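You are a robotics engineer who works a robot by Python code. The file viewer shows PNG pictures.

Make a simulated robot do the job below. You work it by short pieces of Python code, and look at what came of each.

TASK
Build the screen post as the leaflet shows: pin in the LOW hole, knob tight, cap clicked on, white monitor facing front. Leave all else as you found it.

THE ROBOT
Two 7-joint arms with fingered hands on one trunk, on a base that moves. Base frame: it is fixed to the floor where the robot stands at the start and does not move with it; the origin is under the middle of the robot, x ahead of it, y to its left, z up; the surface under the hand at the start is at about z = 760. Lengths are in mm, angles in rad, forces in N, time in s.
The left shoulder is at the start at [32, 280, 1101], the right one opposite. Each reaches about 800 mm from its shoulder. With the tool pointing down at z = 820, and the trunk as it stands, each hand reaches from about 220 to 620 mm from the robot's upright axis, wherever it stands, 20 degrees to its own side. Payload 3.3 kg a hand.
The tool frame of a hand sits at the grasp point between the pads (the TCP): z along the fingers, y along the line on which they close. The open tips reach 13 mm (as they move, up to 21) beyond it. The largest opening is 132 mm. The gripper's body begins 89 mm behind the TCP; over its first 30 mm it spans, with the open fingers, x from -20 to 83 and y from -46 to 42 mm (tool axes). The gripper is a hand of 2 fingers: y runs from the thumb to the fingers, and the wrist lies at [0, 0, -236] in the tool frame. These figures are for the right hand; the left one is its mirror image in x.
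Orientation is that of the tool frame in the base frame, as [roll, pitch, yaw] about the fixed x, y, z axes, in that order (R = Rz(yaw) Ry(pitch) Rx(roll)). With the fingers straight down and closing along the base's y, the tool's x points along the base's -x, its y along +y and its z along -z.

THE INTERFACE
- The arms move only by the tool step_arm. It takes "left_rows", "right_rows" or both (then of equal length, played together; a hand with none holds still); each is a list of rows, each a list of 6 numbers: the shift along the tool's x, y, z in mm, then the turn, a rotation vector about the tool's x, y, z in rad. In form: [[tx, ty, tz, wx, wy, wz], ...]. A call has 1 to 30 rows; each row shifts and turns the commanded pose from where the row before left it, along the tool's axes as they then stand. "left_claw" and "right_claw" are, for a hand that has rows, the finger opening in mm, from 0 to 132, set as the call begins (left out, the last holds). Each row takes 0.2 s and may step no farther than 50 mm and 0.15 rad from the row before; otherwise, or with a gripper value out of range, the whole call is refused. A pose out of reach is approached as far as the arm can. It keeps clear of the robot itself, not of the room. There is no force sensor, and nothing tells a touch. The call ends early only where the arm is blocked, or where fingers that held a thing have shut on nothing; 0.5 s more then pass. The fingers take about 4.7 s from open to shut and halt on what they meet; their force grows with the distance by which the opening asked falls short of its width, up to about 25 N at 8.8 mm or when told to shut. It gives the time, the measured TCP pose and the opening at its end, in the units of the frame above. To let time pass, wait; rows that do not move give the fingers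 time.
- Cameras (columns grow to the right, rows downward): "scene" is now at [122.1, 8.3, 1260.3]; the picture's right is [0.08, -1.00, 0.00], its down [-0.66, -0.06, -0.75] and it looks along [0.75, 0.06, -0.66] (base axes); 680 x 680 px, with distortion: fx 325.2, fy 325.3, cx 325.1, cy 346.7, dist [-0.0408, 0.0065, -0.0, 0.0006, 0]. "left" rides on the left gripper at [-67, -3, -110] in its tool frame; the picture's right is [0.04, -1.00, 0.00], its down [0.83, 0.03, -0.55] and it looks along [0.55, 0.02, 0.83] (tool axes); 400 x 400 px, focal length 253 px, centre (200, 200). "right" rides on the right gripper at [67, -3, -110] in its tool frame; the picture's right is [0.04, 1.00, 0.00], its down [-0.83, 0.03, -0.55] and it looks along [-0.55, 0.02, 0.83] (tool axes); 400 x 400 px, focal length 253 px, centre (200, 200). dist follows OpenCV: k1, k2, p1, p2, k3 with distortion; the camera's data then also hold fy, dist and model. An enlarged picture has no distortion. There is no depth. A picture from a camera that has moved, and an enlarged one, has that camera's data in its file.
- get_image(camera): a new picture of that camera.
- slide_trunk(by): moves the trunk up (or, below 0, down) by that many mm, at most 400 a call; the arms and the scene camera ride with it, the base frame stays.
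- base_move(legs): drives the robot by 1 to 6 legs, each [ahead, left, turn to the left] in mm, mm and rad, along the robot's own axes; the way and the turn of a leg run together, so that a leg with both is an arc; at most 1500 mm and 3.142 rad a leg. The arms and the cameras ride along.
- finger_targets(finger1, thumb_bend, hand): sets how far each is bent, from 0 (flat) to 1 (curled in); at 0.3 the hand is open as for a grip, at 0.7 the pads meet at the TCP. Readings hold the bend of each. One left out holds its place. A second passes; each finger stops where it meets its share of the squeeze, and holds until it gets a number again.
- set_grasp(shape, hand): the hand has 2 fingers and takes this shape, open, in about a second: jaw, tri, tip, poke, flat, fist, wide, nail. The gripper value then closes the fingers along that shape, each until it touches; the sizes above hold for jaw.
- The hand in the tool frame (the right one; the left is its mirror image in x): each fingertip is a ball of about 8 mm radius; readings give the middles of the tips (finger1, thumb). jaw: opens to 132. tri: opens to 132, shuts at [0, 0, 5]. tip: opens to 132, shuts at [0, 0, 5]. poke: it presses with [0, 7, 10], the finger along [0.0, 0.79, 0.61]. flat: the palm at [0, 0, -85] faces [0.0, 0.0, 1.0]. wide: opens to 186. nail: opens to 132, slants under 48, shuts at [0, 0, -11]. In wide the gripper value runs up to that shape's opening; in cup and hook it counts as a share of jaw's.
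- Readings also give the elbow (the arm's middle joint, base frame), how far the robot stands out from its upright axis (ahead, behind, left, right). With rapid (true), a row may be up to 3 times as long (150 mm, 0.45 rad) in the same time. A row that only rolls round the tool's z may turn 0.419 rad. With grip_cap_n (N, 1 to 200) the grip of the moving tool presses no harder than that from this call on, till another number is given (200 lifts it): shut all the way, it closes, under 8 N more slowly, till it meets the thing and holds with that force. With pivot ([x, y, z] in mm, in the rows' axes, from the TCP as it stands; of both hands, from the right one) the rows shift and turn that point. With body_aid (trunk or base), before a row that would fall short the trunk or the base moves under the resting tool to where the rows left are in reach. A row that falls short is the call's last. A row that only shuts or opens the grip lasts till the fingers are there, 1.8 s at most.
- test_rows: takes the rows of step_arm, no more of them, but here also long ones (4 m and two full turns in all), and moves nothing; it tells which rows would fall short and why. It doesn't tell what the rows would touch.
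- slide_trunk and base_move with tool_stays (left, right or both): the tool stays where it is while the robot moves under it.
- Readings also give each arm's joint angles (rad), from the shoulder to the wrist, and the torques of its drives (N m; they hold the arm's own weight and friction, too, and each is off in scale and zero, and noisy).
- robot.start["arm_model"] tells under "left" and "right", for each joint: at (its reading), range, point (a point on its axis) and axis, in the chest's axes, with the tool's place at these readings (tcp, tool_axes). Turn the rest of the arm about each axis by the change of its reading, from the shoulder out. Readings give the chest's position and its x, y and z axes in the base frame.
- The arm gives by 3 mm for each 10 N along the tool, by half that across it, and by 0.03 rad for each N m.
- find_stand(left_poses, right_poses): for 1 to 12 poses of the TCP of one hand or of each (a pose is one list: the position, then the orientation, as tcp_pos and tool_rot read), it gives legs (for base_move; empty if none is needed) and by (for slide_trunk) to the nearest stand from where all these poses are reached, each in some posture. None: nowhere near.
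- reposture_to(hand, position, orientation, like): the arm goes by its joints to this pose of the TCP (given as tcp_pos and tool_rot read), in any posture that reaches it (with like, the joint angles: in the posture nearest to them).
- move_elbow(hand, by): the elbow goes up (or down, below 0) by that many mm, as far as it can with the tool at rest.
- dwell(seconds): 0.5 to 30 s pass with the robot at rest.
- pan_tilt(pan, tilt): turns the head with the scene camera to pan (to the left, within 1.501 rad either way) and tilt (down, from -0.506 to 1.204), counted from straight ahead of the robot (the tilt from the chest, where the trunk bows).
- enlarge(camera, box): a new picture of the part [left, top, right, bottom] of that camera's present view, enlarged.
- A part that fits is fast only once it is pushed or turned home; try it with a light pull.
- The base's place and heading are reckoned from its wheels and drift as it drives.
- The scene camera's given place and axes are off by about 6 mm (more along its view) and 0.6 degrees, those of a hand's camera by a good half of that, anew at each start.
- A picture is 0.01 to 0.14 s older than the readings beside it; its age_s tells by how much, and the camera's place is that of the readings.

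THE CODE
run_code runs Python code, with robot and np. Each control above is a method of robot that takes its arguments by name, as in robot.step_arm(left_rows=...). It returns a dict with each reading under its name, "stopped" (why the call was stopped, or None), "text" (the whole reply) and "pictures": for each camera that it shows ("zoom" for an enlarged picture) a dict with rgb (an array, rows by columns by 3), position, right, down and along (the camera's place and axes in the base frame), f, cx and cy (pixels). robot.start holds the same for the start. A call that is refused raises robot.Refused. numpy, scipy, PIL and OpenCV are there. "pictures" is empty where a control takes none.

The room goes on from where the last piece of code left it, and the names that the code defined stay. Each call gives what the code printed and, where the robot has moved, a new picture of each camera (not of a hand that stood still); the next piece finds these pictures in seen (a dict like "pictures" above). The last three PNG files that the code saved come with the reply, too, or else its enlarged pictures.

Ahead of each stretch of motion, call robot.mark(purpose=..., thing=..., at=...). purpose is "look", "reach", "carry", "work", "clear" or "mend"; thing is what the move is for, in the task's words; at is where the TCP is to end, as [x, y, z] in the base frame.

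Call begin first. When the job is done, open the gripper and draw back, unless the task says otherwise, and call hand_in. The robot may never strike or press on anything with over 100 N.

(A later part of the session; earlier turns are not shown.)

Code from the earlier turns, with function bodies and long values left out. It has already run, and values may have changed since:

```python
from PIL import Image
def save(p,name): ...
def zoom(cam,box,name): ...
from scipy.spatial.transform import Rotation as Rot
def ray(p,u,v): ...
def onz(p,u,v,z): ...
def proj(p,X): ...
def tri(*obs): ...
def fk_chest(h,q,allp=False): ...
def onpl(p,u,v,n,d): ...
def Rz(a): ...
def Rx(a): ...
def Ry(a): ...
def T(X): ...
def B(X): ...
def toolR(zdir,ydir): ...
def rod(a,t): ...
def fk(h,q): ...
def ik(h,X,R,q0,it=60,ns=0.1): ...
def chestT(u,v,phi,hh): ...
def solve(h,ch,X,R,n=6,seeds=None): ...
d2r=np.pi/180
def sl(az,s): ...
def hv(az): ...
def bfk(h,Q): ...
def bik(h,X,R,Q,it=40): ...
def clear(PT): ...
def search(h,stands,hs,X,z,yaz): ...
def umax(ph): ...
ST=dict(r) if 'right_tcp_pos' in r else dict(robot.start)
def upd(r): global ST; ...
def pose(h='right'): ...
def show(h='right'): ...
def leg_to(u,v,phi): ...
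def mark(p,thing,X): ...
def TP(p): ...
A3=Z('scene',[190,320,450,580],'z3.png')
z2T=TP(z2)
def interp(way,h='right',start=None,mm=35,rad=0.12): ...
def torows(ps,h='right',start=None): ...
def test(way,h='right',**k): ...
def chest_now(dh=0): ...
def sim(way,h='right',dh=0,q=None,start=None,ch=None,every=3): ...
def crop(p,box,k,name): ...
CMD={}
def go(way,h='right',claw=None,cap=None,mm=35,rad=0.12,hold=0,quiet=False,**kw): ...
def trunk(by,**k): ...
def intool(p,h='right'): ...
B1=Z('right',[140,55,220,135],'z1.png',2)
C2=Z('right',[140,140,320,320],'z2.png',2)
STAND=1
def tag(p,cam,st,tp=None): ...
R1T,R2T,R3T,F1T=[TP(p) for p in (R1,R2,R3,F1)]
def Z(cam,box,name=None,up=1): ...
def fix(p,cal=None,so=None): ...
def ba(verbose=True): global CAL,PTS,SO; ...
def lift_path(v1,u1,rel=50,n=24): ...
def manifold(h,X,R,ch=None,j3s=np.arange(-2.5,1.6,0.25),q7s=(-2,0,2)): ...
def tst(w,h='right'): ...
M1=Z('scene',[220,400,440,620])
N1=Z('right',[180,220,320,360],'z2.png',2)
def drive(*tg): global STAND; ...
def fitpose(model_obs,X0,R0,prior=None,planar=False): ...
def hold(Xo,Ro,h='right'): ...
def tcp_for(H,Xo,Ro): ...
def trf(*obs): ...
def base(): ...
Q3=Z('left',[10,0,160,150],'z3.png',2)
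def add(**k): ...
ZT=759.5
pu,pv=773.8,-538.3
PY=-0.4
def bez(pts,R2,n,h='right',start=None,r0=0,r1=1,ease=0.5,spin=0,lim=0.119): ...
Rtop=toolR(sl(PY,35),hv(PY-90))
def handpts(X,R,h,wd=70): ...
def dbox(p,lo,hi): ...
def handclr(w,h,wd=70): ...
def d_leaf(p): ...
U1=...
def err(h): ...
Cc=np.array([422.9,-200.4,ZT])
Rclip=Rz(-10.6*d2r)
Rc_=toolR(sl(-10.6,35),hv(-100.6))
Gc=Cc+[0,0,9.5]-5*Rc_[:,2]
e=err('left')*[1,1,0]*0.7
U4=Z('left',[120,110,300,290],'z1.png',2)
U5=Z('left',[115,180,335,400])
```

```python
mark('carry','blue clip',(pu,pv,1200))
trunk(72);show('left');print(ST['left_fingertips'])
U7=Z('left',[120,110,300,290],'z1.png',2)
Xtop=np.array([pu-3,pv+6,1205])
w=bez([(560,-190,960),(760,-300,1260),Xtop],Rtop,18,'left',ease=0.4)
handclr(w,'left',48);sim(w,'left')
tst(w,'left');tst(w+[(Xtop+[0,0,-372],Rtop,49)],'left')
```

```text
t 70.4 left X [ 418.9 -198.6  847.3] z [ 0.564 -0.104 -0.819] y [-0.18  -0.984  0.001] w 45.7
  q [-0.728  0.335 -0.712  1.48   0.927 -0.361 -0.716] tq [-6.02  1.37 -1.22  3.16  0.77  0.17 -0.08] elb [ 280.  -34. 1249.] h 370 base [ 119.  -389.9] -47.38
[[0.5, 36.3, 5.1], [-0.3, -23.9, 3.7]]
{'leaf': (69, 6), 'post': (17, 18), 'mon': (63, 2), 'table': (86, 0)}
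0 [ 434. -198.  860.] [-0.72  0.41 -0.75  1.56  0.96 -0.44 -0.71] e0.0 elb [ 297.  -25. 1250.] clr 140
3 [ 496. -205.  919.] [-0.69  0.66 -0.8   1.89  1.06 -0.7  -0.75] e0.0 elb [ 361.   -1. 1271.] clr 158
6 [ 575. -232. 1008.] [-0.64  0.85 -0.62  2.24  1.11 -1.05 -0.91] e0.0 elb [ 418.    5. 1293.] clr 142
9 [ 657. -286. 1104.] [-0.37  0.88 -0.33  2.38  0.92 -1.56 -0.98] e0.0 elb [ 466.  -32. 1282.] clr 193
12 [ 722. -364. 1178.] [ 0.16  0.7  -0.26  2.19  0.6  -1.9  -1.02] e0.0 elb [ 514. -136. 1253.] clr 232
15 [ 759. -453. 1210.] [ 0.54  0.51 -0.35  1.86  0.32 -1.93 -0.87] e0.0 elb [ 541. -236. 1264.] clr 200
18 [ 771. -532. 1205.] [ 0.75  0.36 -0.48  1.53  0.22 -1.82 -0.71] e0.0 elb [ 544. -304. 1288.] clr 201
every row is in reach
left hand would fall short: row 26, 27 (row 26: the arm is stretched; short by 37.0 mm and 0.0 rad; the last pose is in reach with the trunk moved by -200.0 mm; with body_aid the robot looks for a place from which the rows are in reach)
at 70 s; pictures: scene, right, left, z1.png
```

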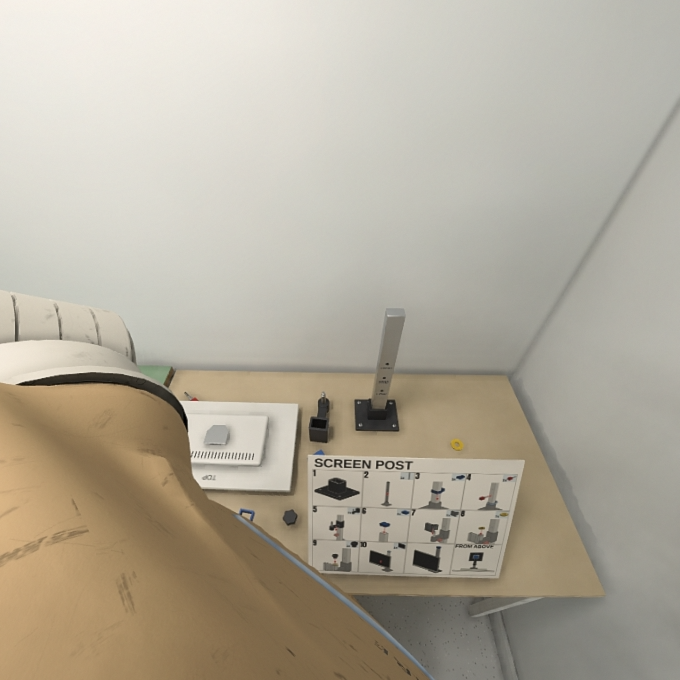

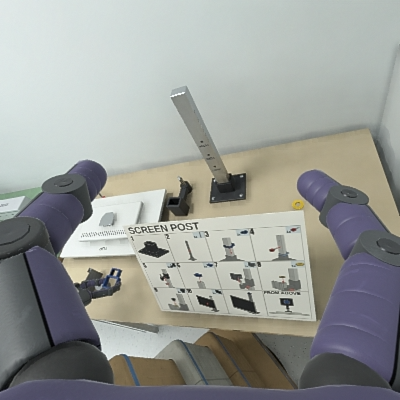

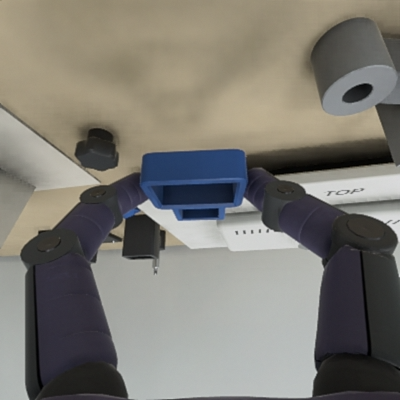

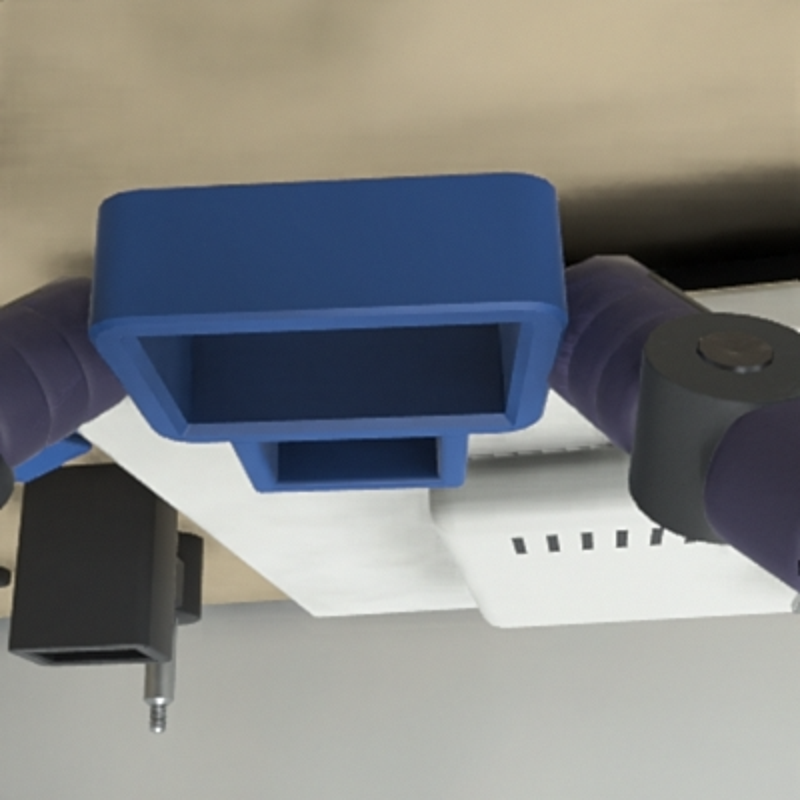

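```python
clipm=[(14.5,-20.5,15),(14.5,20.5,15),(15.5,-21.5,16),(15.5,21.5,16),(-15.5,-21.5,16),(-15.5,21.5,16),(42.6,-15.8,15.4),(42.6,15.7,15.4)]
print([np.round(proj(fix(U1),Cc+Rclip@m)) for m in clipm]);print([np.round(proj(fix(U4),Cc+Rclip@m)) for m in clipm])
uv=[(190,423),(504,414),(181,432),(513,423),(121,337),(534,322),(257,492),(464,485)]
Xo,Ro=fitpose([(m,U7,*p) for m,p in zip(clipm,uv)],Cc+[0,-6,72],Rclip,prior=lambda X,R:0.3*Rot.from_matrix(R@Rclip.T).as_rotvec()/d2r)
HC=hold(Xo,Ro,'left');print(HC[0])
Xtop,Rt=tcp_for(HC,(pu,pv,1182),Rz(PY*d2r));print(Xtop)
w=bez([(560,-190,960),(720,-290,1240),Xtop+[-5,15,50],Xtop],Rt,22,'left',ease=0.5)
print([(o[0]-Xtop).round() for o in w[-6:]]);handclr(w,'left',48)
mark('carry','blue clip',Xtop)
if tst(w,'left'):
    go(w,'left')
    V1=Z('left',[120,80,300,260],'z1.png',2)
    V2=Z('right',[145,50,215,120],'z2.png',2)
    V3=Z('scene',[355,265,435,345],'z3.png')
```

```text
[array([259., 459.]), array([590., 450.]), array([252., 471.]), array([598., 462.]), array([217., 277.]), array([629., 264.]), array([314., 592.]), array([536., 586.])]
[array([250., 428.]), array([570., 420.]), array([243., 438.]), array([577., 430.]), array([207., 338.]), array([624., 327.]), array([303., 494.]), array([510., 489.])]
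fit [ 422.3 -206.   831.9] rpy [ 0.55  0.08 -8.82] res [-0.1  0.2  0.2  0.1  0.2  0.4  0.   0.2  0.1 -0.2 -0.  -0.2 -0.1 -0.3 -0.2 -0.1  0.2 -0.   0.5]
[-5.1    6.629 15.296]
[ 769.408 -531.351 1197.374]
[array([-13.,  44.,  21.]), array([-8., 28., 19.]), array([-4., 16., 15.]), array([-2.,  7., 10.]), array([-1.,  2.,  5.]), array([0., 0., 0.])]
{'leaf': (65, 6), 'post': (9, 21), 'mon': (64, 2), 'table': (86, 0)}
left hand would fall short: row 9, 10, 11, 12, 13, 14, 15, 16, 17, 18 (row 9: joint 5 at its end (1 is at the shoulder); short by 33.0 mm and 0.0 rad; another posture of the arm reaches the last pose; with body_aid the robot looks for a place from which the rows are in reach)
at 70 s; pictures: scene
```

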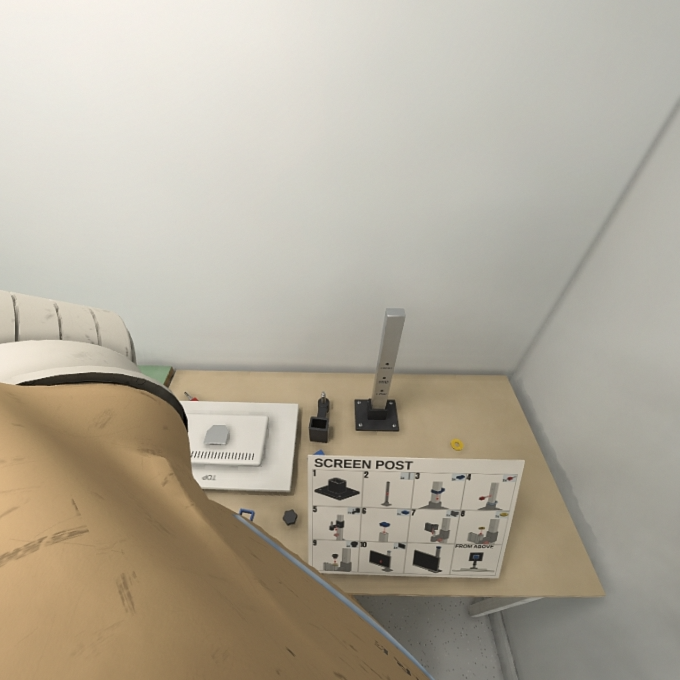

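```python
for via in ([(620,-210,930),(780,-330,1200)],[(640,-220,900),(780,-380,1180)],[(600,-200,950),(800,-300,1260)]):
    w=bez(via+[Xtop+[-5,15,55],Xtop],Rt,22,'left',ease=0.5)
    handclr(w,'left',48);print([(o[0]-Xtop).round() for o in w[-8:-2]])
    if tst(w,'left'):
        go(w,'left')
        V1=Z('left',[120,80,300,260],'z1.png',2)
        V2=Z('right',[145,50,215,120],'z2.png',2)
        V3=Z('scene',[355,265,435,345],'z3.png')
        break
```

```text
{'leaf': (68, 5), 'post': (9, 21), 'mon': (44, 2), 'table': (83, 0)}
[array([-11.,  77.,   5.]), array([-7., 56., 13.]), array([-4., 39., 17.]), array([-2., 24., 17.]), array([-1., 14., 15.]), array([-1.,  7., 10.])]
every row is in reach
t 75.9 left X [ 768.9 -532.8 1197.5] z [ 0.579 -0.034 -0.815] y [-0.039 -0.999  0.014] w 45.7
  q [ 0.679  0.29  -0.223  1.583 -0.367 -1.808 -0.361] tq [13.53  1.35  1.34  4.74  0.38  0.12 -0.06] elb [ 532. -307. 1272.] h 371 base [ 119.  -389.9] -47.38
  err [-0.6 -1.5  0.1] [-0.21 -0.3  -0.3 ]
at 76 s; pictures: scene, left, z1.png, z2.png, z3.png
```

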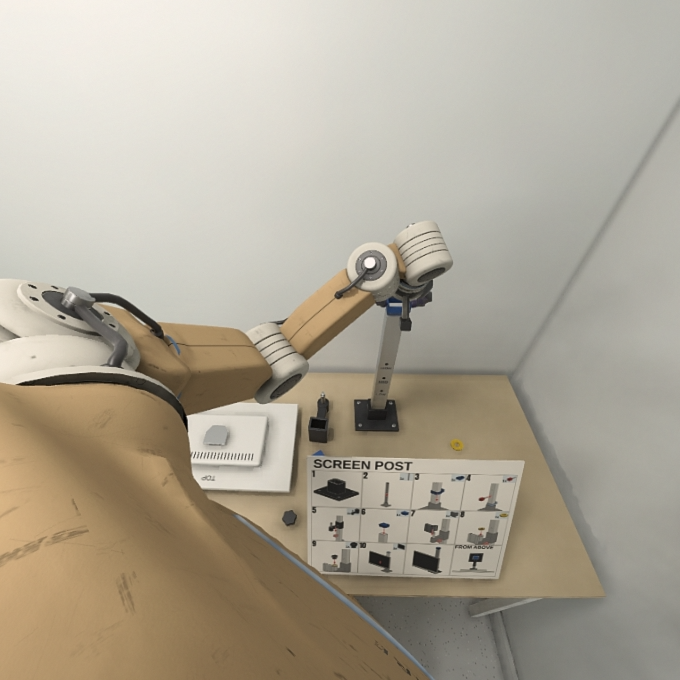

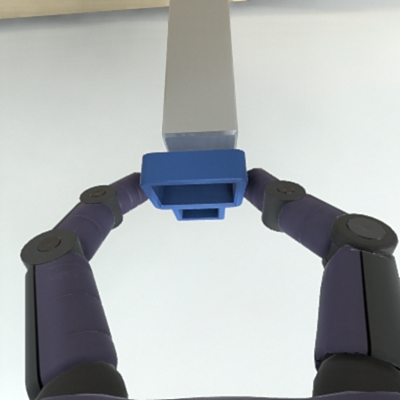

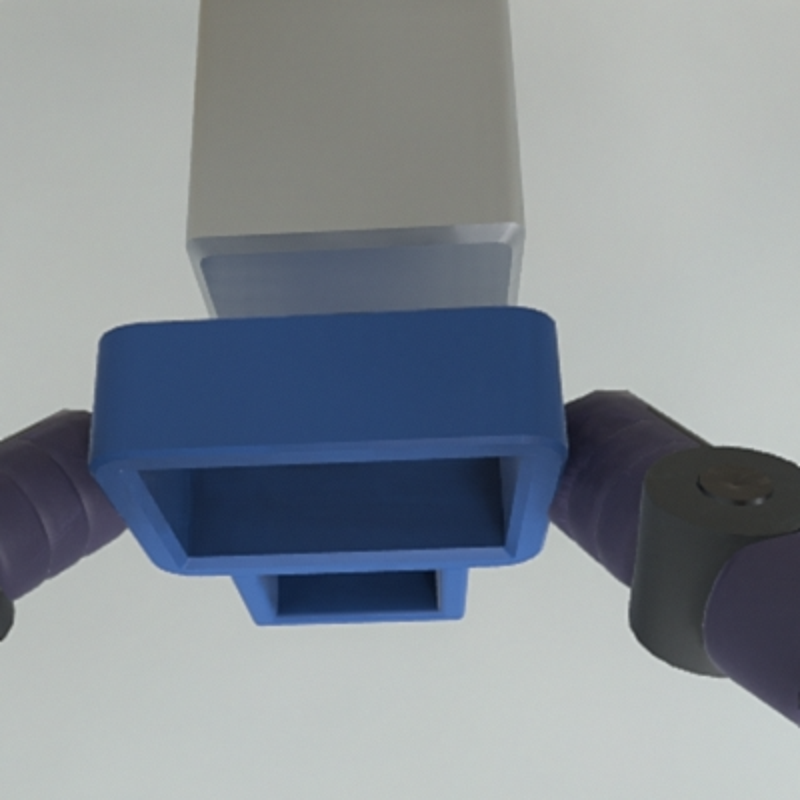

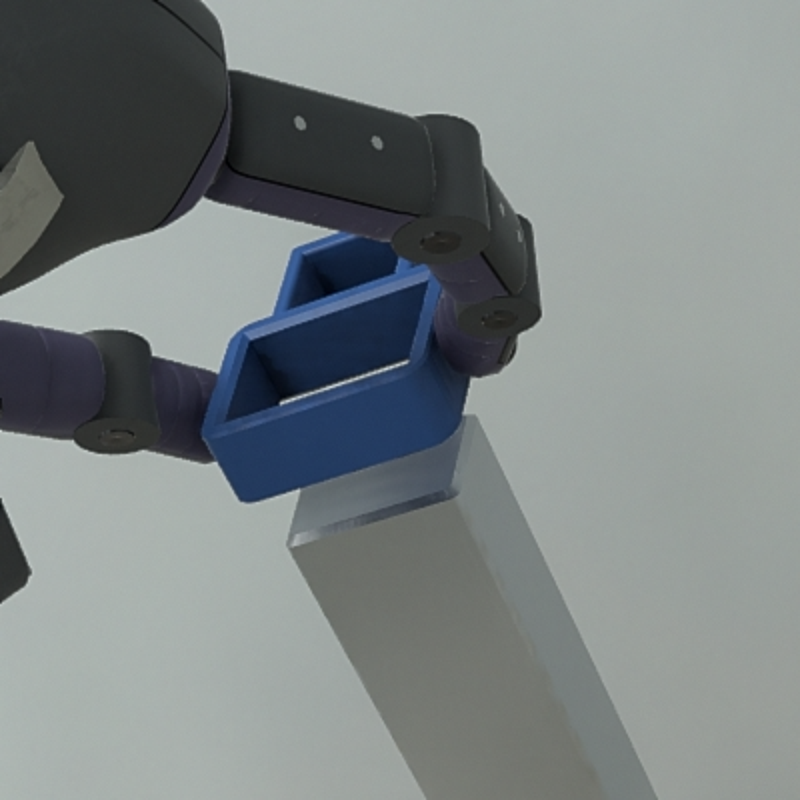

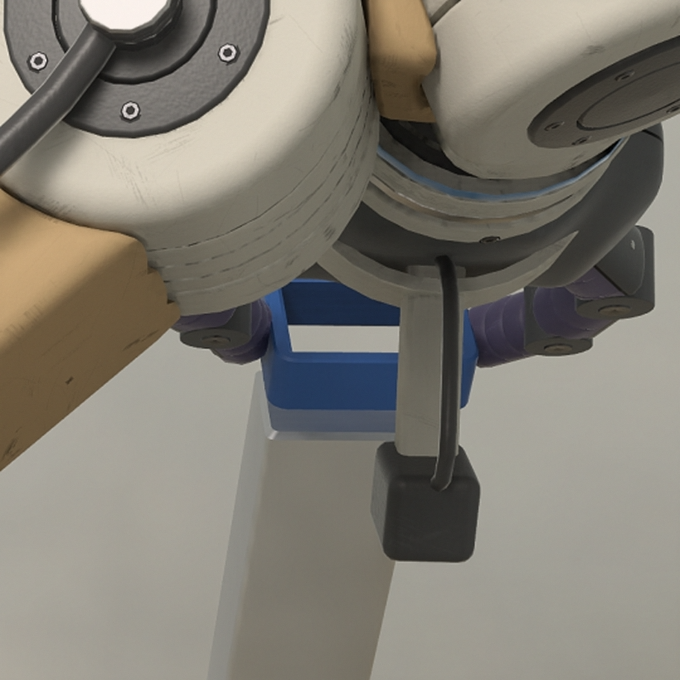

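```python
mo=[(m,V1,p[0],p[1]+133.3) for m,p in zip(clipm,uv)]+[((15.5,21.5,16),V2,245,337),((15.5,-21.5,16),V2,436,276),((-15.5,21.5,16),V2,217,425),((-15.5,-21.5,16),V2,415,362),(clipm[7],V2,294,248)]
Xo,Ro=fitpose(mo,np.array([pu,pv,1182]),np.eye(3))
mp=[((-14,-19.8,-2),V1,186,240),((-14,19.8,-2),V1,525,223),((-13.6,19.6,-2),V2,287,546),((-13.4,-19.4,-2),V2,459,497),((13.4,-19.6,-2),V2,476,415)]
Xq,Rq=fitpose(mp,np.array([pu,pv,1170]),np.eye(3),planar=True)
from PIL import ImageDraw
def rect(hx,hy,z,cx=0): return [(cx-hx,-hy,z),(cx+hx,-hy,z),(cx+hx,hy,z),(cx-hx,hy,z),(cx-hx,-hy,z)]
def circ(r,z,cx=0,cy=0): return [(cx+r*np.cos(a),cy+r*np.sin(a),z) for a in np.linspace(0,2*np.pi,41)]
def overlay(p,items,name=None):
    im=Image.fromarray(np.asarray(p['rgb']).astype(np.uint8));d=ImageDraw.Draw(im);q=fix(p)
    for X,R,lines,col in items:
        for l in lines: d.line([tuple(x) for x in proj(q,np.array(X)+np.array(l,float)@R.T)],fill=col,width=1)
    if name: im.save(name)
    return im
def side(ims,name,sz=None):
    ims=[i.resize((sz,sz)) if sz else i for i in ims]
    o=Image.new('RGB',(sum(i.width for i in ims),max(i.height for i in ims)));x=0
    for i in ims:o.paste(i,(x,0));x+=i.width
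    o.save(name)
it=[(Xo,Ro,[rect(18.5,24.5,0),rect(14.5,20.5,15)],'yellow'),(Xq,Rq,[rect(14,20,-2)]+[[(a,b,-2),(a,b,-100)] for a in (-14,14) for b in (-20,20)],'red')]
side([overlay(p,it).crop(b) for p,b in ((V1,(60,150,620,650)),(V2,(150,200,600,700)),(V3,(180,180,530,680)))],'z1.png')
```

```text
fit [ 773.  -541.7 1182.7] rpy [ 0.35 -0.19 -0.17] res [-0.3 -0.1  0.4  0.   0.   0.   0.2  0.1 -0.3 -0.6 -0.  -0.3 -0.1 -0.6  0.  -0.2 -0.  -0.9 -0.  -1.3  0.1  0.1 -0.4  0.2 -0.1  0.4]
fit [ 774.9 -538.6 1169.9] rpy [ 0.    0.   -0.49] res [-0.  -0.5  0.3 -0.3  0.1  0.1 -0.2 -0.5  0.2 -0.3  0.   0. ]
at 76 s; pictures: z1.png
```

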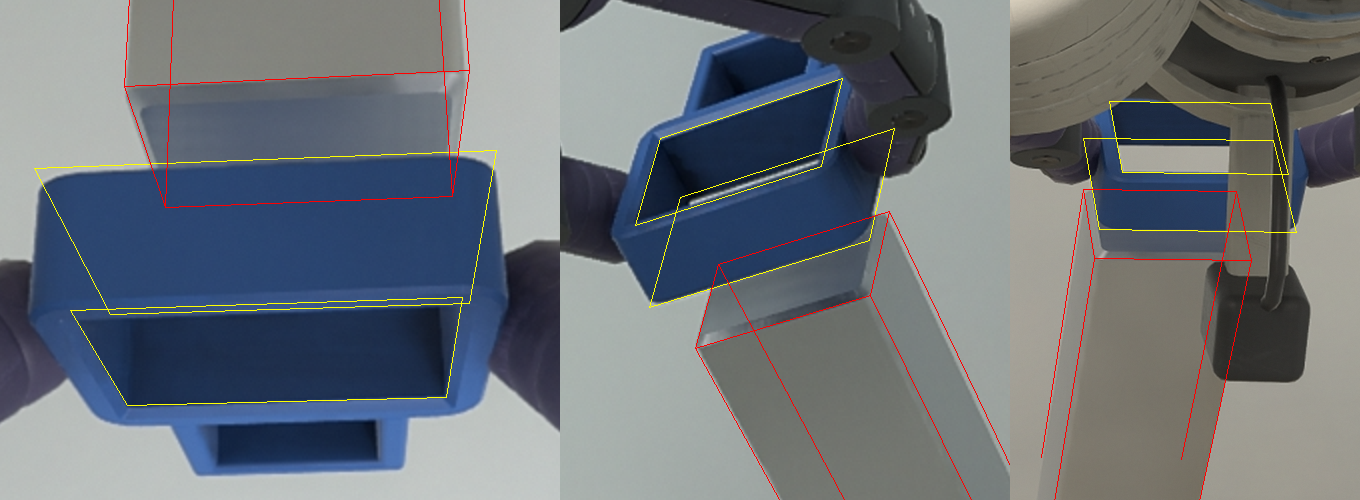

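```python
HC=hold(Xo,Ro,'left');PT_=Xq.copy()
def obj(H,h='left'):
    X,R=pose(h);return X+R@H[0],R@H[1]
def aim(H,Xd,Rd=None,h='left'):
    # commanded pose that brings the held thing to Xd,Rd, given the present tracking error
    Xn,Rn=obj(H,h);X,R=pose(h);Xc,Rcm=CMD.get(h) or (X,R)
    Xt,Rt=tcp_for(H,Xd,Rn if Rd is None else Rd)
    return Xc+(Xt-X),Rt@R.T@Rcm
def rep(H,h='left'):
    X,R=obj(H,h);print('  obj',X.round(1),Rot.from_matrix(R).as_euler('xyz',degrees=True).round(2))
mark('carry','blue clip',Xtop+[2,3,-45])
go([(*aim(HC,PT_+[0,0,4]),5)],'left',quiet=True);rep(HC)
go([(*aim(HC,PT_+[0,0,1]),4),(*aim(HC,PT_+[0,0,-8]),3),(*aim(HC,PT_+[0,0,-28]),7)],'left',quiet=True);rep(HC)
V4=Z('left',[120,80,300,260]);V5=Z('right',[145,50,215,120]);side([overlay(V4,[]),overlay(V5,[])],'z1.png')
```

```text
err [-0.2 -2.3  0.4] [-0.21 -0.3  -0.3 ]
  obj [ 775.3 -539.4 1174.1] [ 0.35 -0.19 -0.17]
  err [-0.4 -1.3  0.3] [-0.02 -0.02 -0.22]
  obj [ 774.6 -537.5 1141.8] [ 0.55  0.09 -0.09]
at 78 s; pictures: scene, left, z1.png
```

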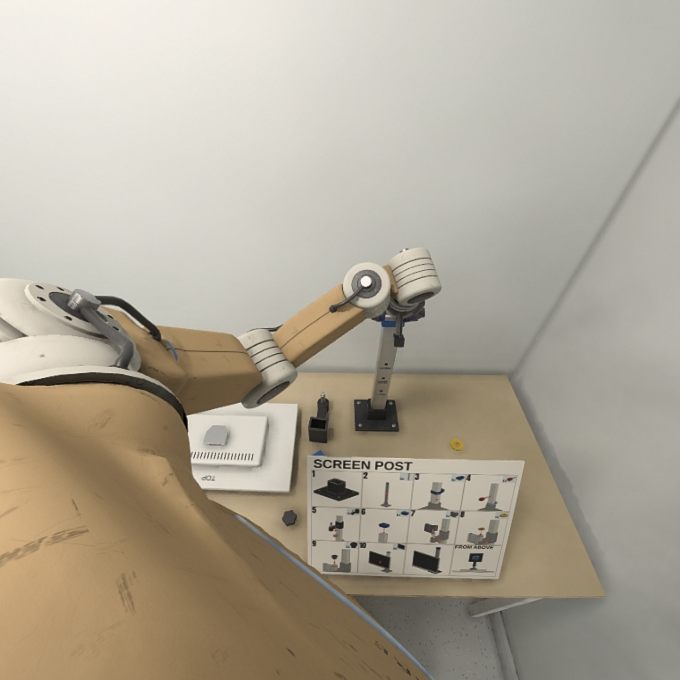

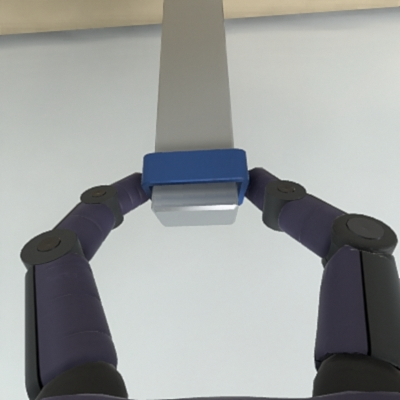

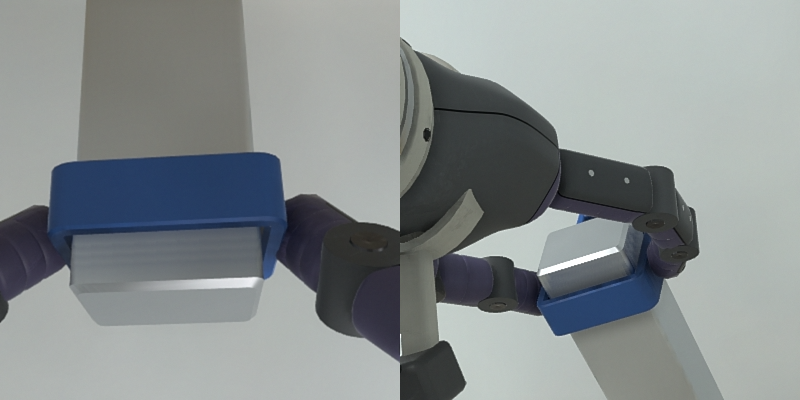

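```python
X,R=pose('left')
sim([(X+[0,0,-322],R)],'left',dh=-140,start=(X+[0,0,-140],R))
mark('carry','blue clip',X+[0,0,-322])
trunk(-140);show('left');rep(HC)
w=[(*aim(HC,[pu+0.3,pv,836],Rz(PY*d2r)),28),(*aim(HC,[pu+0.3,pv,820.5],Rz(PY*d2r)),6)]
if not ST['stopped'] and tst(w,'left'):
    go(w,'left');rep(HC)
    V4=Z('left',[100,20,340,260],'z1.png',2);V5=Z('scene',[340,330,440,430],'z2.png')
```

```text
0 [ 771. -529.  986.] [ 0.6   0.36 -0.35  1.46 -0.33 -1.6  -0.25] e0.0 elb [ 529. -283. 1121.] clr 52
3 [ 771. -529.  895.] [ 0.6   0.4  -0.6   1.22 -0.25 -1.32 -0.1 ] e0.0 elb [ 531. -276. 1120.] clr 45
5 [ 771. -529.  835.] [ 0.64  0.36 -0.76  0.95 -0.15 -1.1  -0.06] e0.0 elb [ 525. -293. 1121.] clr 26
t 80.7 left X [ 770. -530. 1018.] z [ 0.575 -0.031 -0.818] y [-0.038 -0.999  0.011] w 45.3
  q [ 0.623  0.332 -0.288  1.546 -0.312 -1.707 -0.333] tq [11.99  3.03  1.91  4.31  0.41  0.06 -0.07] elb [ 528. -287. 1123.] h 231 base [ 119.1 -389.9] -47.38
  obj [ 774.1 -538.8 1003.2] [ 0.55  0.09 -0.09]
every row is in reach
t 82.9 left X [ 771.4 -529.1  835.1] z [ 0.577 -0.041 -0.816] y [-0.042 -0.999  0.02 ] w 44.8
  q [ 0.607  0.358 -0.721  0.995 -0.08  -1.114 -0.136] tq [10.07  3.49  2.57  3.7   0.42 -0.6  -0.12] elb [ 525. -287. 1115.] h 231 base [ 119.  -389.9] -47.38
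  err [ 1.4  0.3 -0.1] [ 0.03 -0.07  0.06]
  obj [ 775.5 -538.   820.4] [ 0.03 -0.07 -0.34]
at 83 s; pictures: scene, right, left, z1.png, z2.png
```

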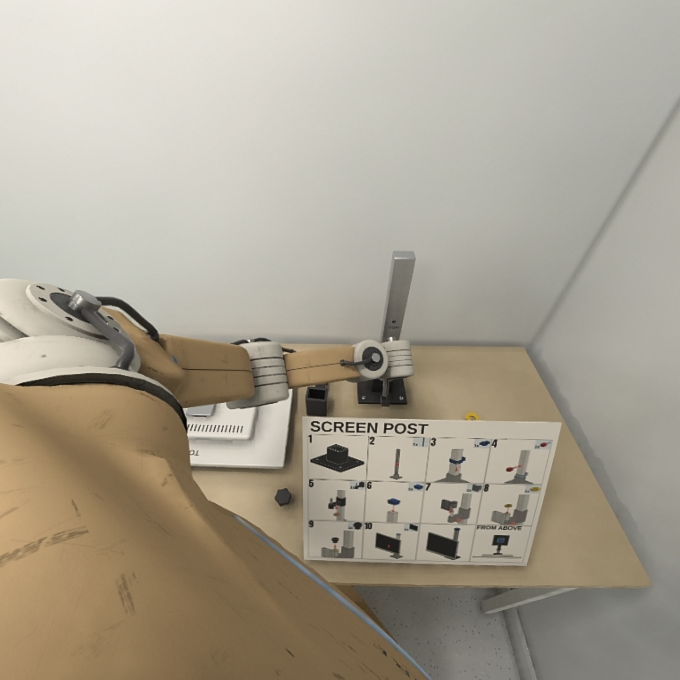

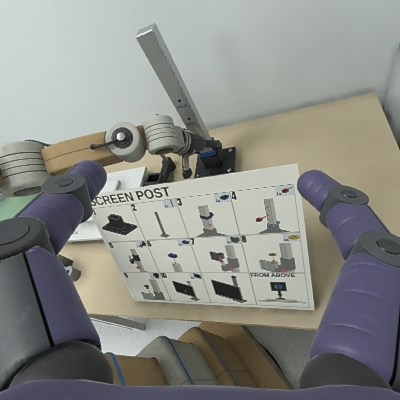

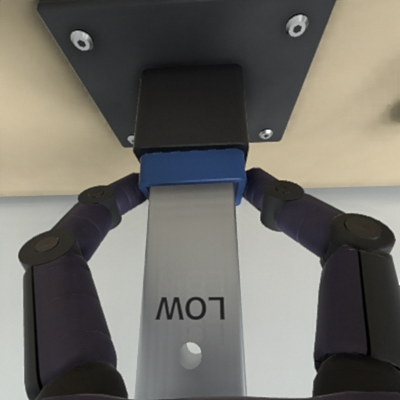

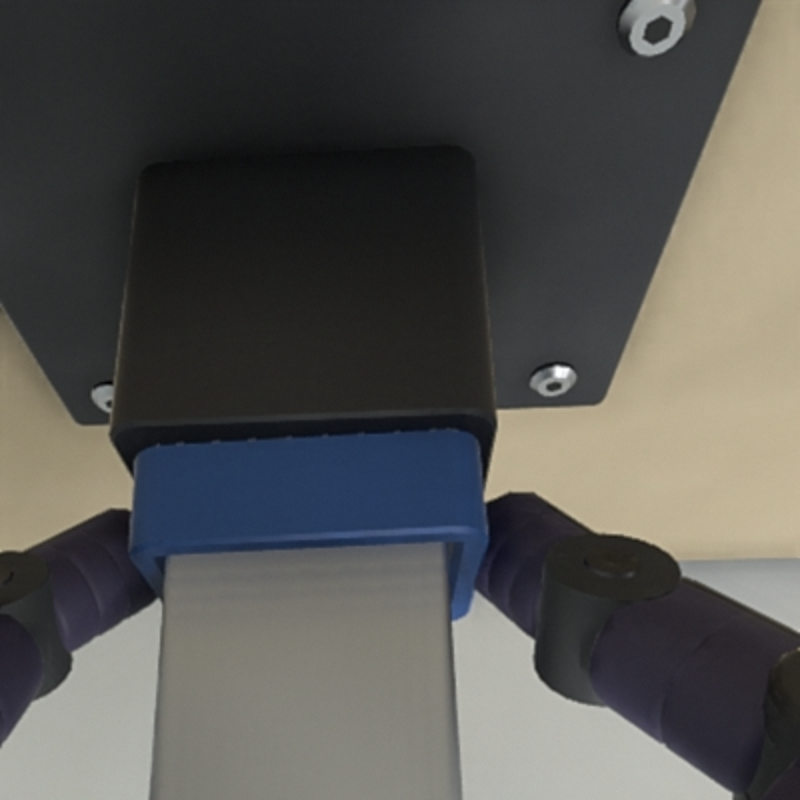

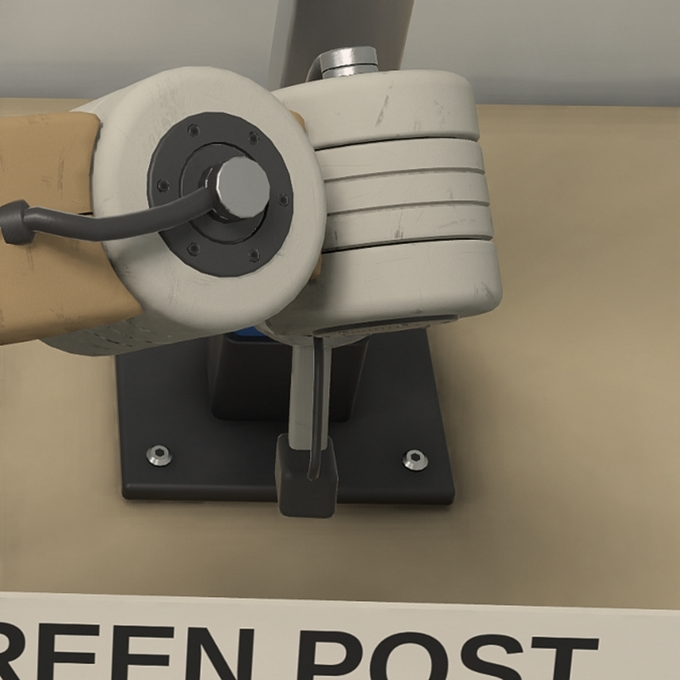

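```python
V6=tag(TP(seen['left']),'left',STAND)
add(sFL=[(V4,657,30)],sFR=[(V6,81,43)],sBL=[(V4,553.5,386)],hL=[(V6,190.5,355.5)])
ba(False)
def P(n): return PTS[n].round(1)
print([ (n,P(n)) for n in ('hL','hM','hH','sFL','sFR','sBR','sBL','monBL','monBR','monTR')])
tip=trf((B1,247,717),(C2,283,297),(N1,437,211));print('tip ball',tip)
col=trf((B1,377,502),(C2,349,271),(N1,454,318));print('collar front',col)
for z in (779.5,):
    cs=np.array([onz(fix(N1),*uv,z) for uv in ((424,354),(502,349),(515,442))]);print(cs)
    cs2=np.array([onz(fix(B1),*uv,z) for uv in ((335,400),(530,503),(457,170))]);print(cs2)
d=tip[0]-col[0];print(np.arctan2(d[1],d[0])/d2r,np.linalg.norm(d))
print('edge',onz(fix(B1),572,0,801),onz(fix(B1),697,799,801),onz(fix(N1),480,445,801))
print('block',onz(fix(U5),512/3,308/3,ZT),onz(fix(U5),960/3,272/3,ZT),'mon under',onpl(fix(U5),600/3,409/3,[1,0,0],527),onpl(fix(U5),600/3,490/3,[1,0,0],527))
f_=intool(fix(V6),'left')
for n,uv,x in [('pip',(41,243),-12),('dip',(94,192),-10),('pip',(366,230),-12),('dip',(285,189),-10)]: print(n,onpl(f_,*uv,[1,0,0],x))
print(ST['left_fingertips'])
```

```text
rms 0.58 max 2.7
scene [ 0.47 -0.03  0.38] [ 3.1 -2.3  7. ]
right [ 0.03 -0.15 -0.15] [-1.7  2.7  0.1]
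left [ 0.29 -0.03 -0.15] [-4.9  0.5  0.9]
{0: array([-3.248,  4.682, -0.003]), 1: array([-4.333,  0.489,  0.014]), 2: array([-3.257, -1.269,  0.009])}
[('hL', array([ 760. , -538.1,  905.4])), ('hM', array([ 759.6, -538.3,  960.2])), ('hH', array([ 760.1, -538.5, 1015.1])), ('sFL', array([ 733.9, -487.8,  772.7])), ('sFR', array([ 733.3, -588.1,  772.6])), ('sBR', array([ 812.9, -588.4,  773.4])), ('sBL', array([ 814.5, -488.4,  772.4])), ('monBL', array([789.1, 117.5, 801.8])), ('monBR', array([ 783.6, -301.3,  802.6])), ('monTR', array([ 526.8, -299. ,  801.5]))]
tip ball (array([844.05 ,  77.106, 768.726]), [1.8, 0.9, 1.2])
collar front (array([822.318,  51.766, 769.084]), [1.2, 1.3, 1.9])
[[803.117  51.834 779.5  ]
 [821.416  35.464 779.5  ]
 [803.062  15.679 779.5  ]]
[[822.316  34.348 779.5  ]
 [804.64   49.796 779.5  ]
 [804.725  13.279 779.5  ]]
49.383256549868015 33.385047852472056
edge [789.675  -9.334 801.   ] [790.932  75.266 801.   ] [790.517  26.537 801.   ]
block [ 574.132 -229.556  759.5  ] [ 569.001 -143.342  759.5  ] mon under [ 527.    -207.501  788.315] [ 527.    -208.167  800.916]
pip [-12.     57.131 -48.481]
dip [-10.     52.565 -13.424]
pip [-12.    -49.205 -46.62 ]
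dip [-10.    -31.769 -16.188]
[[-0.1, 38.5, 4.8], [0.2, -22.1, 4.5]]
at 83 s; pictures: none, as the robot has not moved
```

```python
def fingerpts(X,R,wd):
    t=wd/2+8.5;K=np.array([[0,t,5,9],[0,t+11,-14.5,11],[0,38.7+.477*t,-47.5,13],[0,32,-90,12]]);P=[]
    for a,b in zip(K[:-1],K[1:]):
        for s_ in np.linspace(0,1,8):P.append(a*(1-s_)+b*s_)
    P=np.array(P);P=np.r_[P,P*[1,-1,1,1]];return X+P[:,:3]@R.T,P[:,3]
def monclr(X,R,wd):
    p,r=fingerpts(X,R,wd);return round((dbox(p,(526,-302,788),(790,120,802))-r).min(),1)
pa=hv(49.4);hf=np.array([813.3,42.0,771.5])
for ahead,az,s_ in ((38,35,20),(38,30,20),(38,30,25),(34,30,20),(38,40,15)):
    R=toolR(sl(az,s_),hv(az-90));X=hf+pa*ahead-5*R[:,2]
    print(ahead,az,s_,monclr(X,R,24),[(dh,len(manifold('left',X,R,ch=chest_now(dh)))) for dh in (-60,-100,-140,-180)])
R1_=toolR(sl(32,22),hv(-58));X1=hf+pa*38-5*R1_[:,2]
for q,p in manifold('left',X1,R1_,ch=chest_now(-140)):print(q.round(2),p[3].round())
R2_=toolR(sl(10,25),hv(-80));X2=np.array([883,10,771.5])-5*R2_[:,2];X3=X2-54*hv(10)
print(monclr(X3,R2_,38),[len(manifold('left',x,R2_,ch=chest_now(-140))) for x in (X2,X3)])
```

```text
38 35 20 2.4 [(-60, 0), (-100, 11), (-140, 17), (-180, 22)]
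38 30 20 4.3 [(-60, 0), (-100, 12), (-140, 18), (-180, 19)]
38 30 25 1.1 [(-60, 15), (-100, 18), (-140, 20), (-180, 15)]
34 30 20 2.3 [(-60, 6), (-100, 16), (-140, 19), (-180, 17)]
38 40 15 3.3 [(-60, 0), (-100, 3), (-140, 5), (-180, 10)]
[ 1.51  1.52 -2.5   0.89 -0.49  0.22  1.09] [ 572.  -41. 1168.]
[ 2.93  1.99 -2.5   0.63 -0.98 -0.59 -0.03] [ 539.  -31. 1086.]
[ 1.3   1.53 -2.25  0.88 -0.52  0.21  1.06] [ 571.  -40. 1166.]
[ 1.07  1.53 -2.    0.87 -0.54  0.2   1.04] [ 570.  -39. 1164.]
[ 0.85  1.53 -1.75  0.87 -0.56  0.19  1.02] [ 569.  -38. 1163.]
[ 0.62  1.53 -1.5   0.86 -0.58  0.19  0.99] [ 568.  -37. 1162.]
[ 0.4   1.53 -1.25  0.85 -0.6   0.18  0.97] [ 568.  -36. 1160.]
[ 0.19  1.52 -1.    0.85 -0.62  0.16  0.94] [ 567.  -35. 1158.]
[-0.02  1.51 -0.75  0.83 -0.65  0.14  0.9 ] [ 565.  -34. 1155.]
[-0.18  1.48 -0.5   0.81 -0.7   0.11  0.82] [ 563.  -32. 1150.]
[-0.28  1.44 -0.25  0.77 -0.79  0.04  0.7 ] [ 559.  -30. 1141.]
[-0.29  1.36  0.    0.71 -0.89 -0.09  0.5 ] [ 555.  -29. 1126.]
[-0.26  1.28  0.25  0.65 -0.96 -0.27  0.29] [ 550.  -30. 1111.]
[-0.23  1.2   0.5   0.62 -0.99 -0.47  0.09] [ 543.  -30. 1096.]
[-0.19  1.11  0.75  0.64 -0.97 -0.69 -0.13] [ 535.  -32. 1077.]
[-0.12  0.98  1.    0.71 -0.88 -0.94 -0.4 ] [ 525.  -40. 1051.]
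[ 0.1   0.75  1.25  0.92 -0.34 -1.27 -1.15] [ 518.  -87. 1000.]
[ 0.33  0.7   1.25  0.9   0.42 -1.25 -1.96] [ 543. -129. 1002.]
[ 0.22  0.7   1.25  0.95  0.09 -1.3  -1.61] [ 528. -113.  994.]
[ 0.72  0.82  1.5   0.67  0.93 -0.84 -2.74] [ 590. -145. 1059.]
3.6 [17, 14]
at 83 s; pictures: none, as the robot has not moved
```

```python
X,R=CMD['left']
mark('clear','blue clip',X+[-50,0,60])
go([(X+[-1,-3,-1],R)],'left',claw=72,quiet=True)
R1_=toolR(sl(32,20),hv(-58));X1=hf+pa*38-5*R1_[:,2]
w1=bez([X+[-55,-3,45],X+[-65,25,95]],R,5,'left',ease=0.2)
w2=bez([(690,-380,1000),(760,-50,990),X1+[0,0,180]],R1_,16,'left',start=w1[-1][:2],ease=0.3)
handclr(w1,'left',72);handclr(w1+w2,'left',60);sim(w1+w2,'left')
if tst(w1+w2,'left'):
    go(w1,'left',quiet=True)
    mark('reach','red pin',X1)
    go(w2,'left',claw=24)
    trunk(-130);show('left')
    W1=Z('left',[100,0,320,220],'z1.png',2);W2=Z('scene',[340,310,430,400],'z2.png')
```

```text
err [ 1.3  1.5 -0.7] [ 0.22  0.04 -0.15]
{'leaf': (39, 2), 'post': (9, 0), 'mon': (163, 0), 'table': (77, 0)}
{'leaf': (39, 2), 'post': (4, 0), 'mon': (110, 21), 'table': (77, 0)}
0 [ 751. -531.  851.] [ 0.57  0.37 -0.71  1.13 -0.09 -1.22 -0.12] e0.0 elb [ 519. -278. 1110.] clr 17
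3 [ 710. -514.  912.] [ 0.44  0.44 -0.59  1.57 -0.16 -1.52 -0.11] e0.0 elb [ 512. -242. 1097.] clr 24
6 [ 703. -464.  948.] [ 0.29  0.44 -0.36  1.83 -0.17 -1.69 -0.23] e0.0 elb [ 493. -210. 1084.] clr 36
9 [ 710. -368.  970.] [ 0.06  0.41  0.01  2.06 -0.07 -1.78 -0.51] e0.0 elb [ 454. -166. 1068.] clr 65
12 [ 731. -238.  981.] [-0.06  0.27  0.51  2.14  0.09 -1.79 -1.04] e0.0 elb [ 411. -158. 1054.] clr 114
15 [ 765. -104.  980.] [ 0.08  0.28  0.97  1.92  0.15 -1.76 -1.49] e0.0 elb [ 439. -172. 1061.] clr 133
18 [803.   4. 969.] [ 0.18  0.5   1.21  1.5   0.06 -1.64 -1.58] e0.0 elb [ 494. -142. 1095.] clr 157
21 [837.  70. 956.] [ 0.21  0.76  1.24  1.02 -0.01 -1.45 -1.51] e0.0 elb [ 533. -102. 1145.] clr 211
every row is in reach
  err [-0.8  1.8 -0.2] [ 0.18  0.16 -0.07]
t 89.4 left X [836.8  72.  955.8] z [ 0.289  0.182 -0.94 ] y [ 0.529 -0.849 -0.001] w 24.3
  q [ 0.222  0.749  1.243  1.03   0.066 -1.456 -1.585] tq [ 2.83 14.06 -0.21  5.75  0.13  0.25 -0.08] elb [ 533. -104. 1144.] h 231 base [ 119.  -389.9] -47.38
  err [ 0.2  2.1 -0.4] [ 0.07  0.05 -0.06]
t 91.5 left X [836.3  71.8 826.4] z [ 0.287  0.182 -0.94 ] y [ 0.531 -0.847 -0.001] w 24.3
  q [ 0.169  0.775  1.306  1.019 -0.307 -1.447 -1.248] tq [ 2.55 13.47  0.02  5.28  0.2   0.26 -0.12] elb [ 528.  -89. 1018.] h 103 base [ 119.1 -389.9] -47.38
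at 92 s; pictures: scene, right, left, z1.png, z2.png
```

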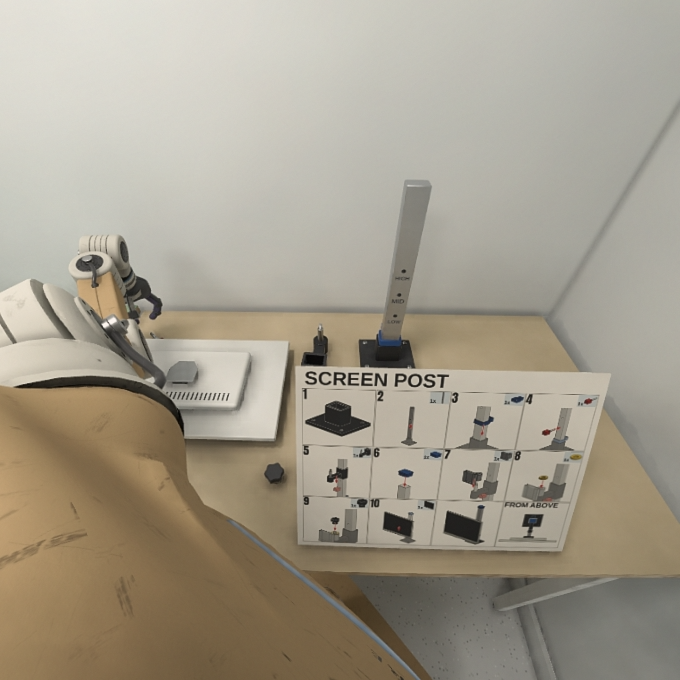

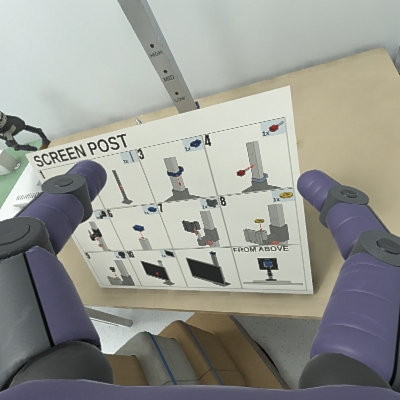

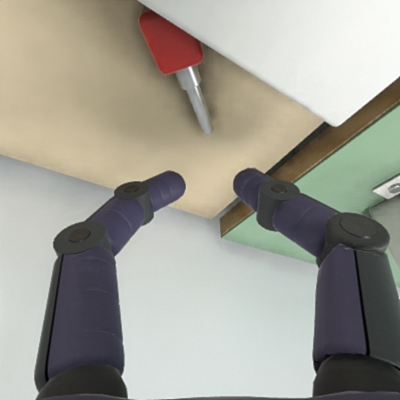

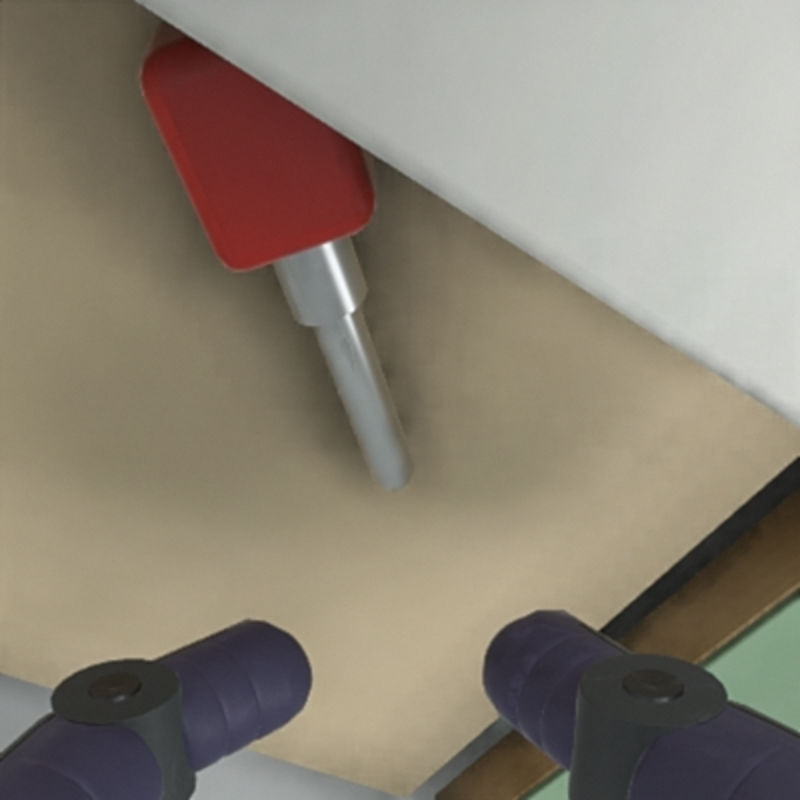

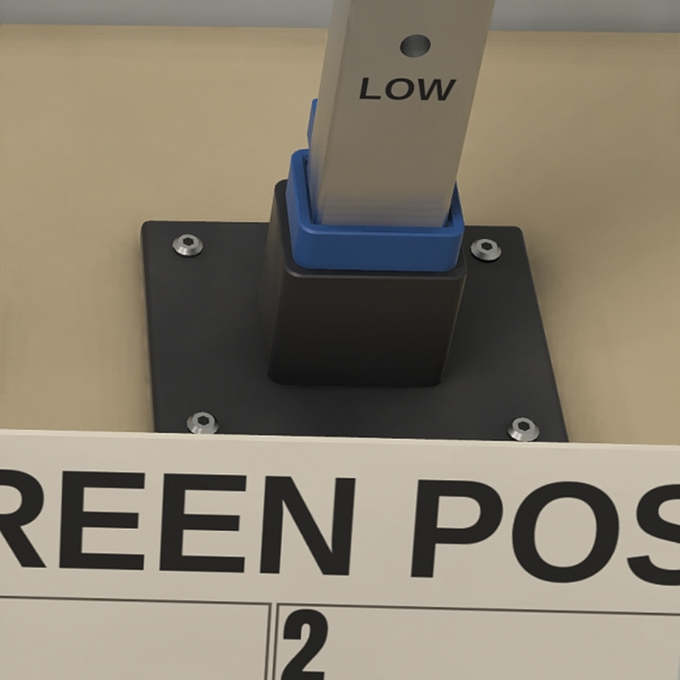

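```python
W0=tag(TP(seen['left']),'left',STAND)
add(pintip=[(W1,392,472)],monBL=[(W0,335,126.5)],hL=[(W2,415,46)],sFL=[(W2,202.5,420)],sFR=[(W2,523,426)],sBL=[(W2,187.5,241)],sBR=[(W2,486,246)])
ba(False);f_=fix(W1)
a=onz(f_,392,472,769.3);b_=onz(f_,331,296,769.3);print(a,b_,np.arctan2(*(a-b_)[1::-1])/d2r,P('pintip'))
print('edge',onz(f_,136,0,801),onz(f_,799,428,801),'head',onz(f_,226,277,779),onz(f_,381,220,779))
print('housing',trf((N1,325,583),(M1,173,166)),trf((M1,467,175),(Q3,152,607)),'tongue',trf((z2T,362,246),(R3T,233,139),(M1,353,268),(A3,408,215)),trf((z2T,281,251),(R3T,340,131),(M1,277,266),(A3,321,214)))
print(ST['left_fingertips'],proj(intool(f_,'left'),np.array(ST['left_fingertips'])))
```

```text
rms 0.59 max 3.4
scene [ 0.47 -0.    0.39] [ 2.9 -2.5  7.3]
right [ 0.05 -0.16 -0.15] [-1.5  2.8  0. ]
left [ 0.33  0.01 -0.13] [-5.3  1.   0.8]
{0: array([-3.631,  3.305, -0.002]), 1: array([-5.124, -1.201,  0.017]), 2: array([-3.691, -1.969,  0.01 ])}
[841.706  76.842 769.3  ] [818.491  51.852 769.3  ] 47.10883938839675 [842.9  77.3 768.2]
edge [787.778  15.262 801.   ] [788.664 106.585 801.   ] head [818.668  35.561 779.   ] [801.593  50.295 779.   ]
housing (array([729.332,  38.486, 821.814]), [0.6, 0.6]) (array([ 728.006, -220.345,  819.984]), [0.6, 0.6]) tongue (array([ 634.193, -121.013,  831.296]), [0.8, 0.7, 0.3, 1.7]) (array([632.36 , -60.922, 834.395]), [0.3, 0.6, 0.5, 0.1])
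[[-0.1, 20.0, 5.2], [0.6, -21.0, 3.8]] [[252.929 679.343]
 [544.464 678.988]]
at 92 s; pictures: none, as the robot has not moved
```

```python
HB=(np.array([0,0,5.]),np.eye(3))   # point between the fingertip balls
pp=np.array([837.4,72.0,772])
mark('reach','red pin',pp)
Xc,Rcm=aim(HB,pp,R1_)
go(bez([Xc],Rcm,5,'left'),'left');rep(HB)
W3=Z('left',[0,0,400,400],'z1.png')
```

```text
t 93.7 left X [837.   71.4 775. ] z [ 0.287  0.182 -0.94 ] y [ 0.531 -0.847 -0.001] w 24.2
  q [ 0.143  0.766  1.257  0.86  -0.267 -1.267 -1.243] tq [ 3.1  13.46  0.09  5.81  0.17  0.15 -0.04] elb [ 527.  -87. 1011.] h 103 base [ 119.  -389.9] -47.38
  err [ 1.   0.3 -1.7] [0.01 0.15 0.06]
  obj [838.4  72.3 770.3] [-179.91  -19.88   32.03]
at 94 s; pictures: scene, left, z1.png
```

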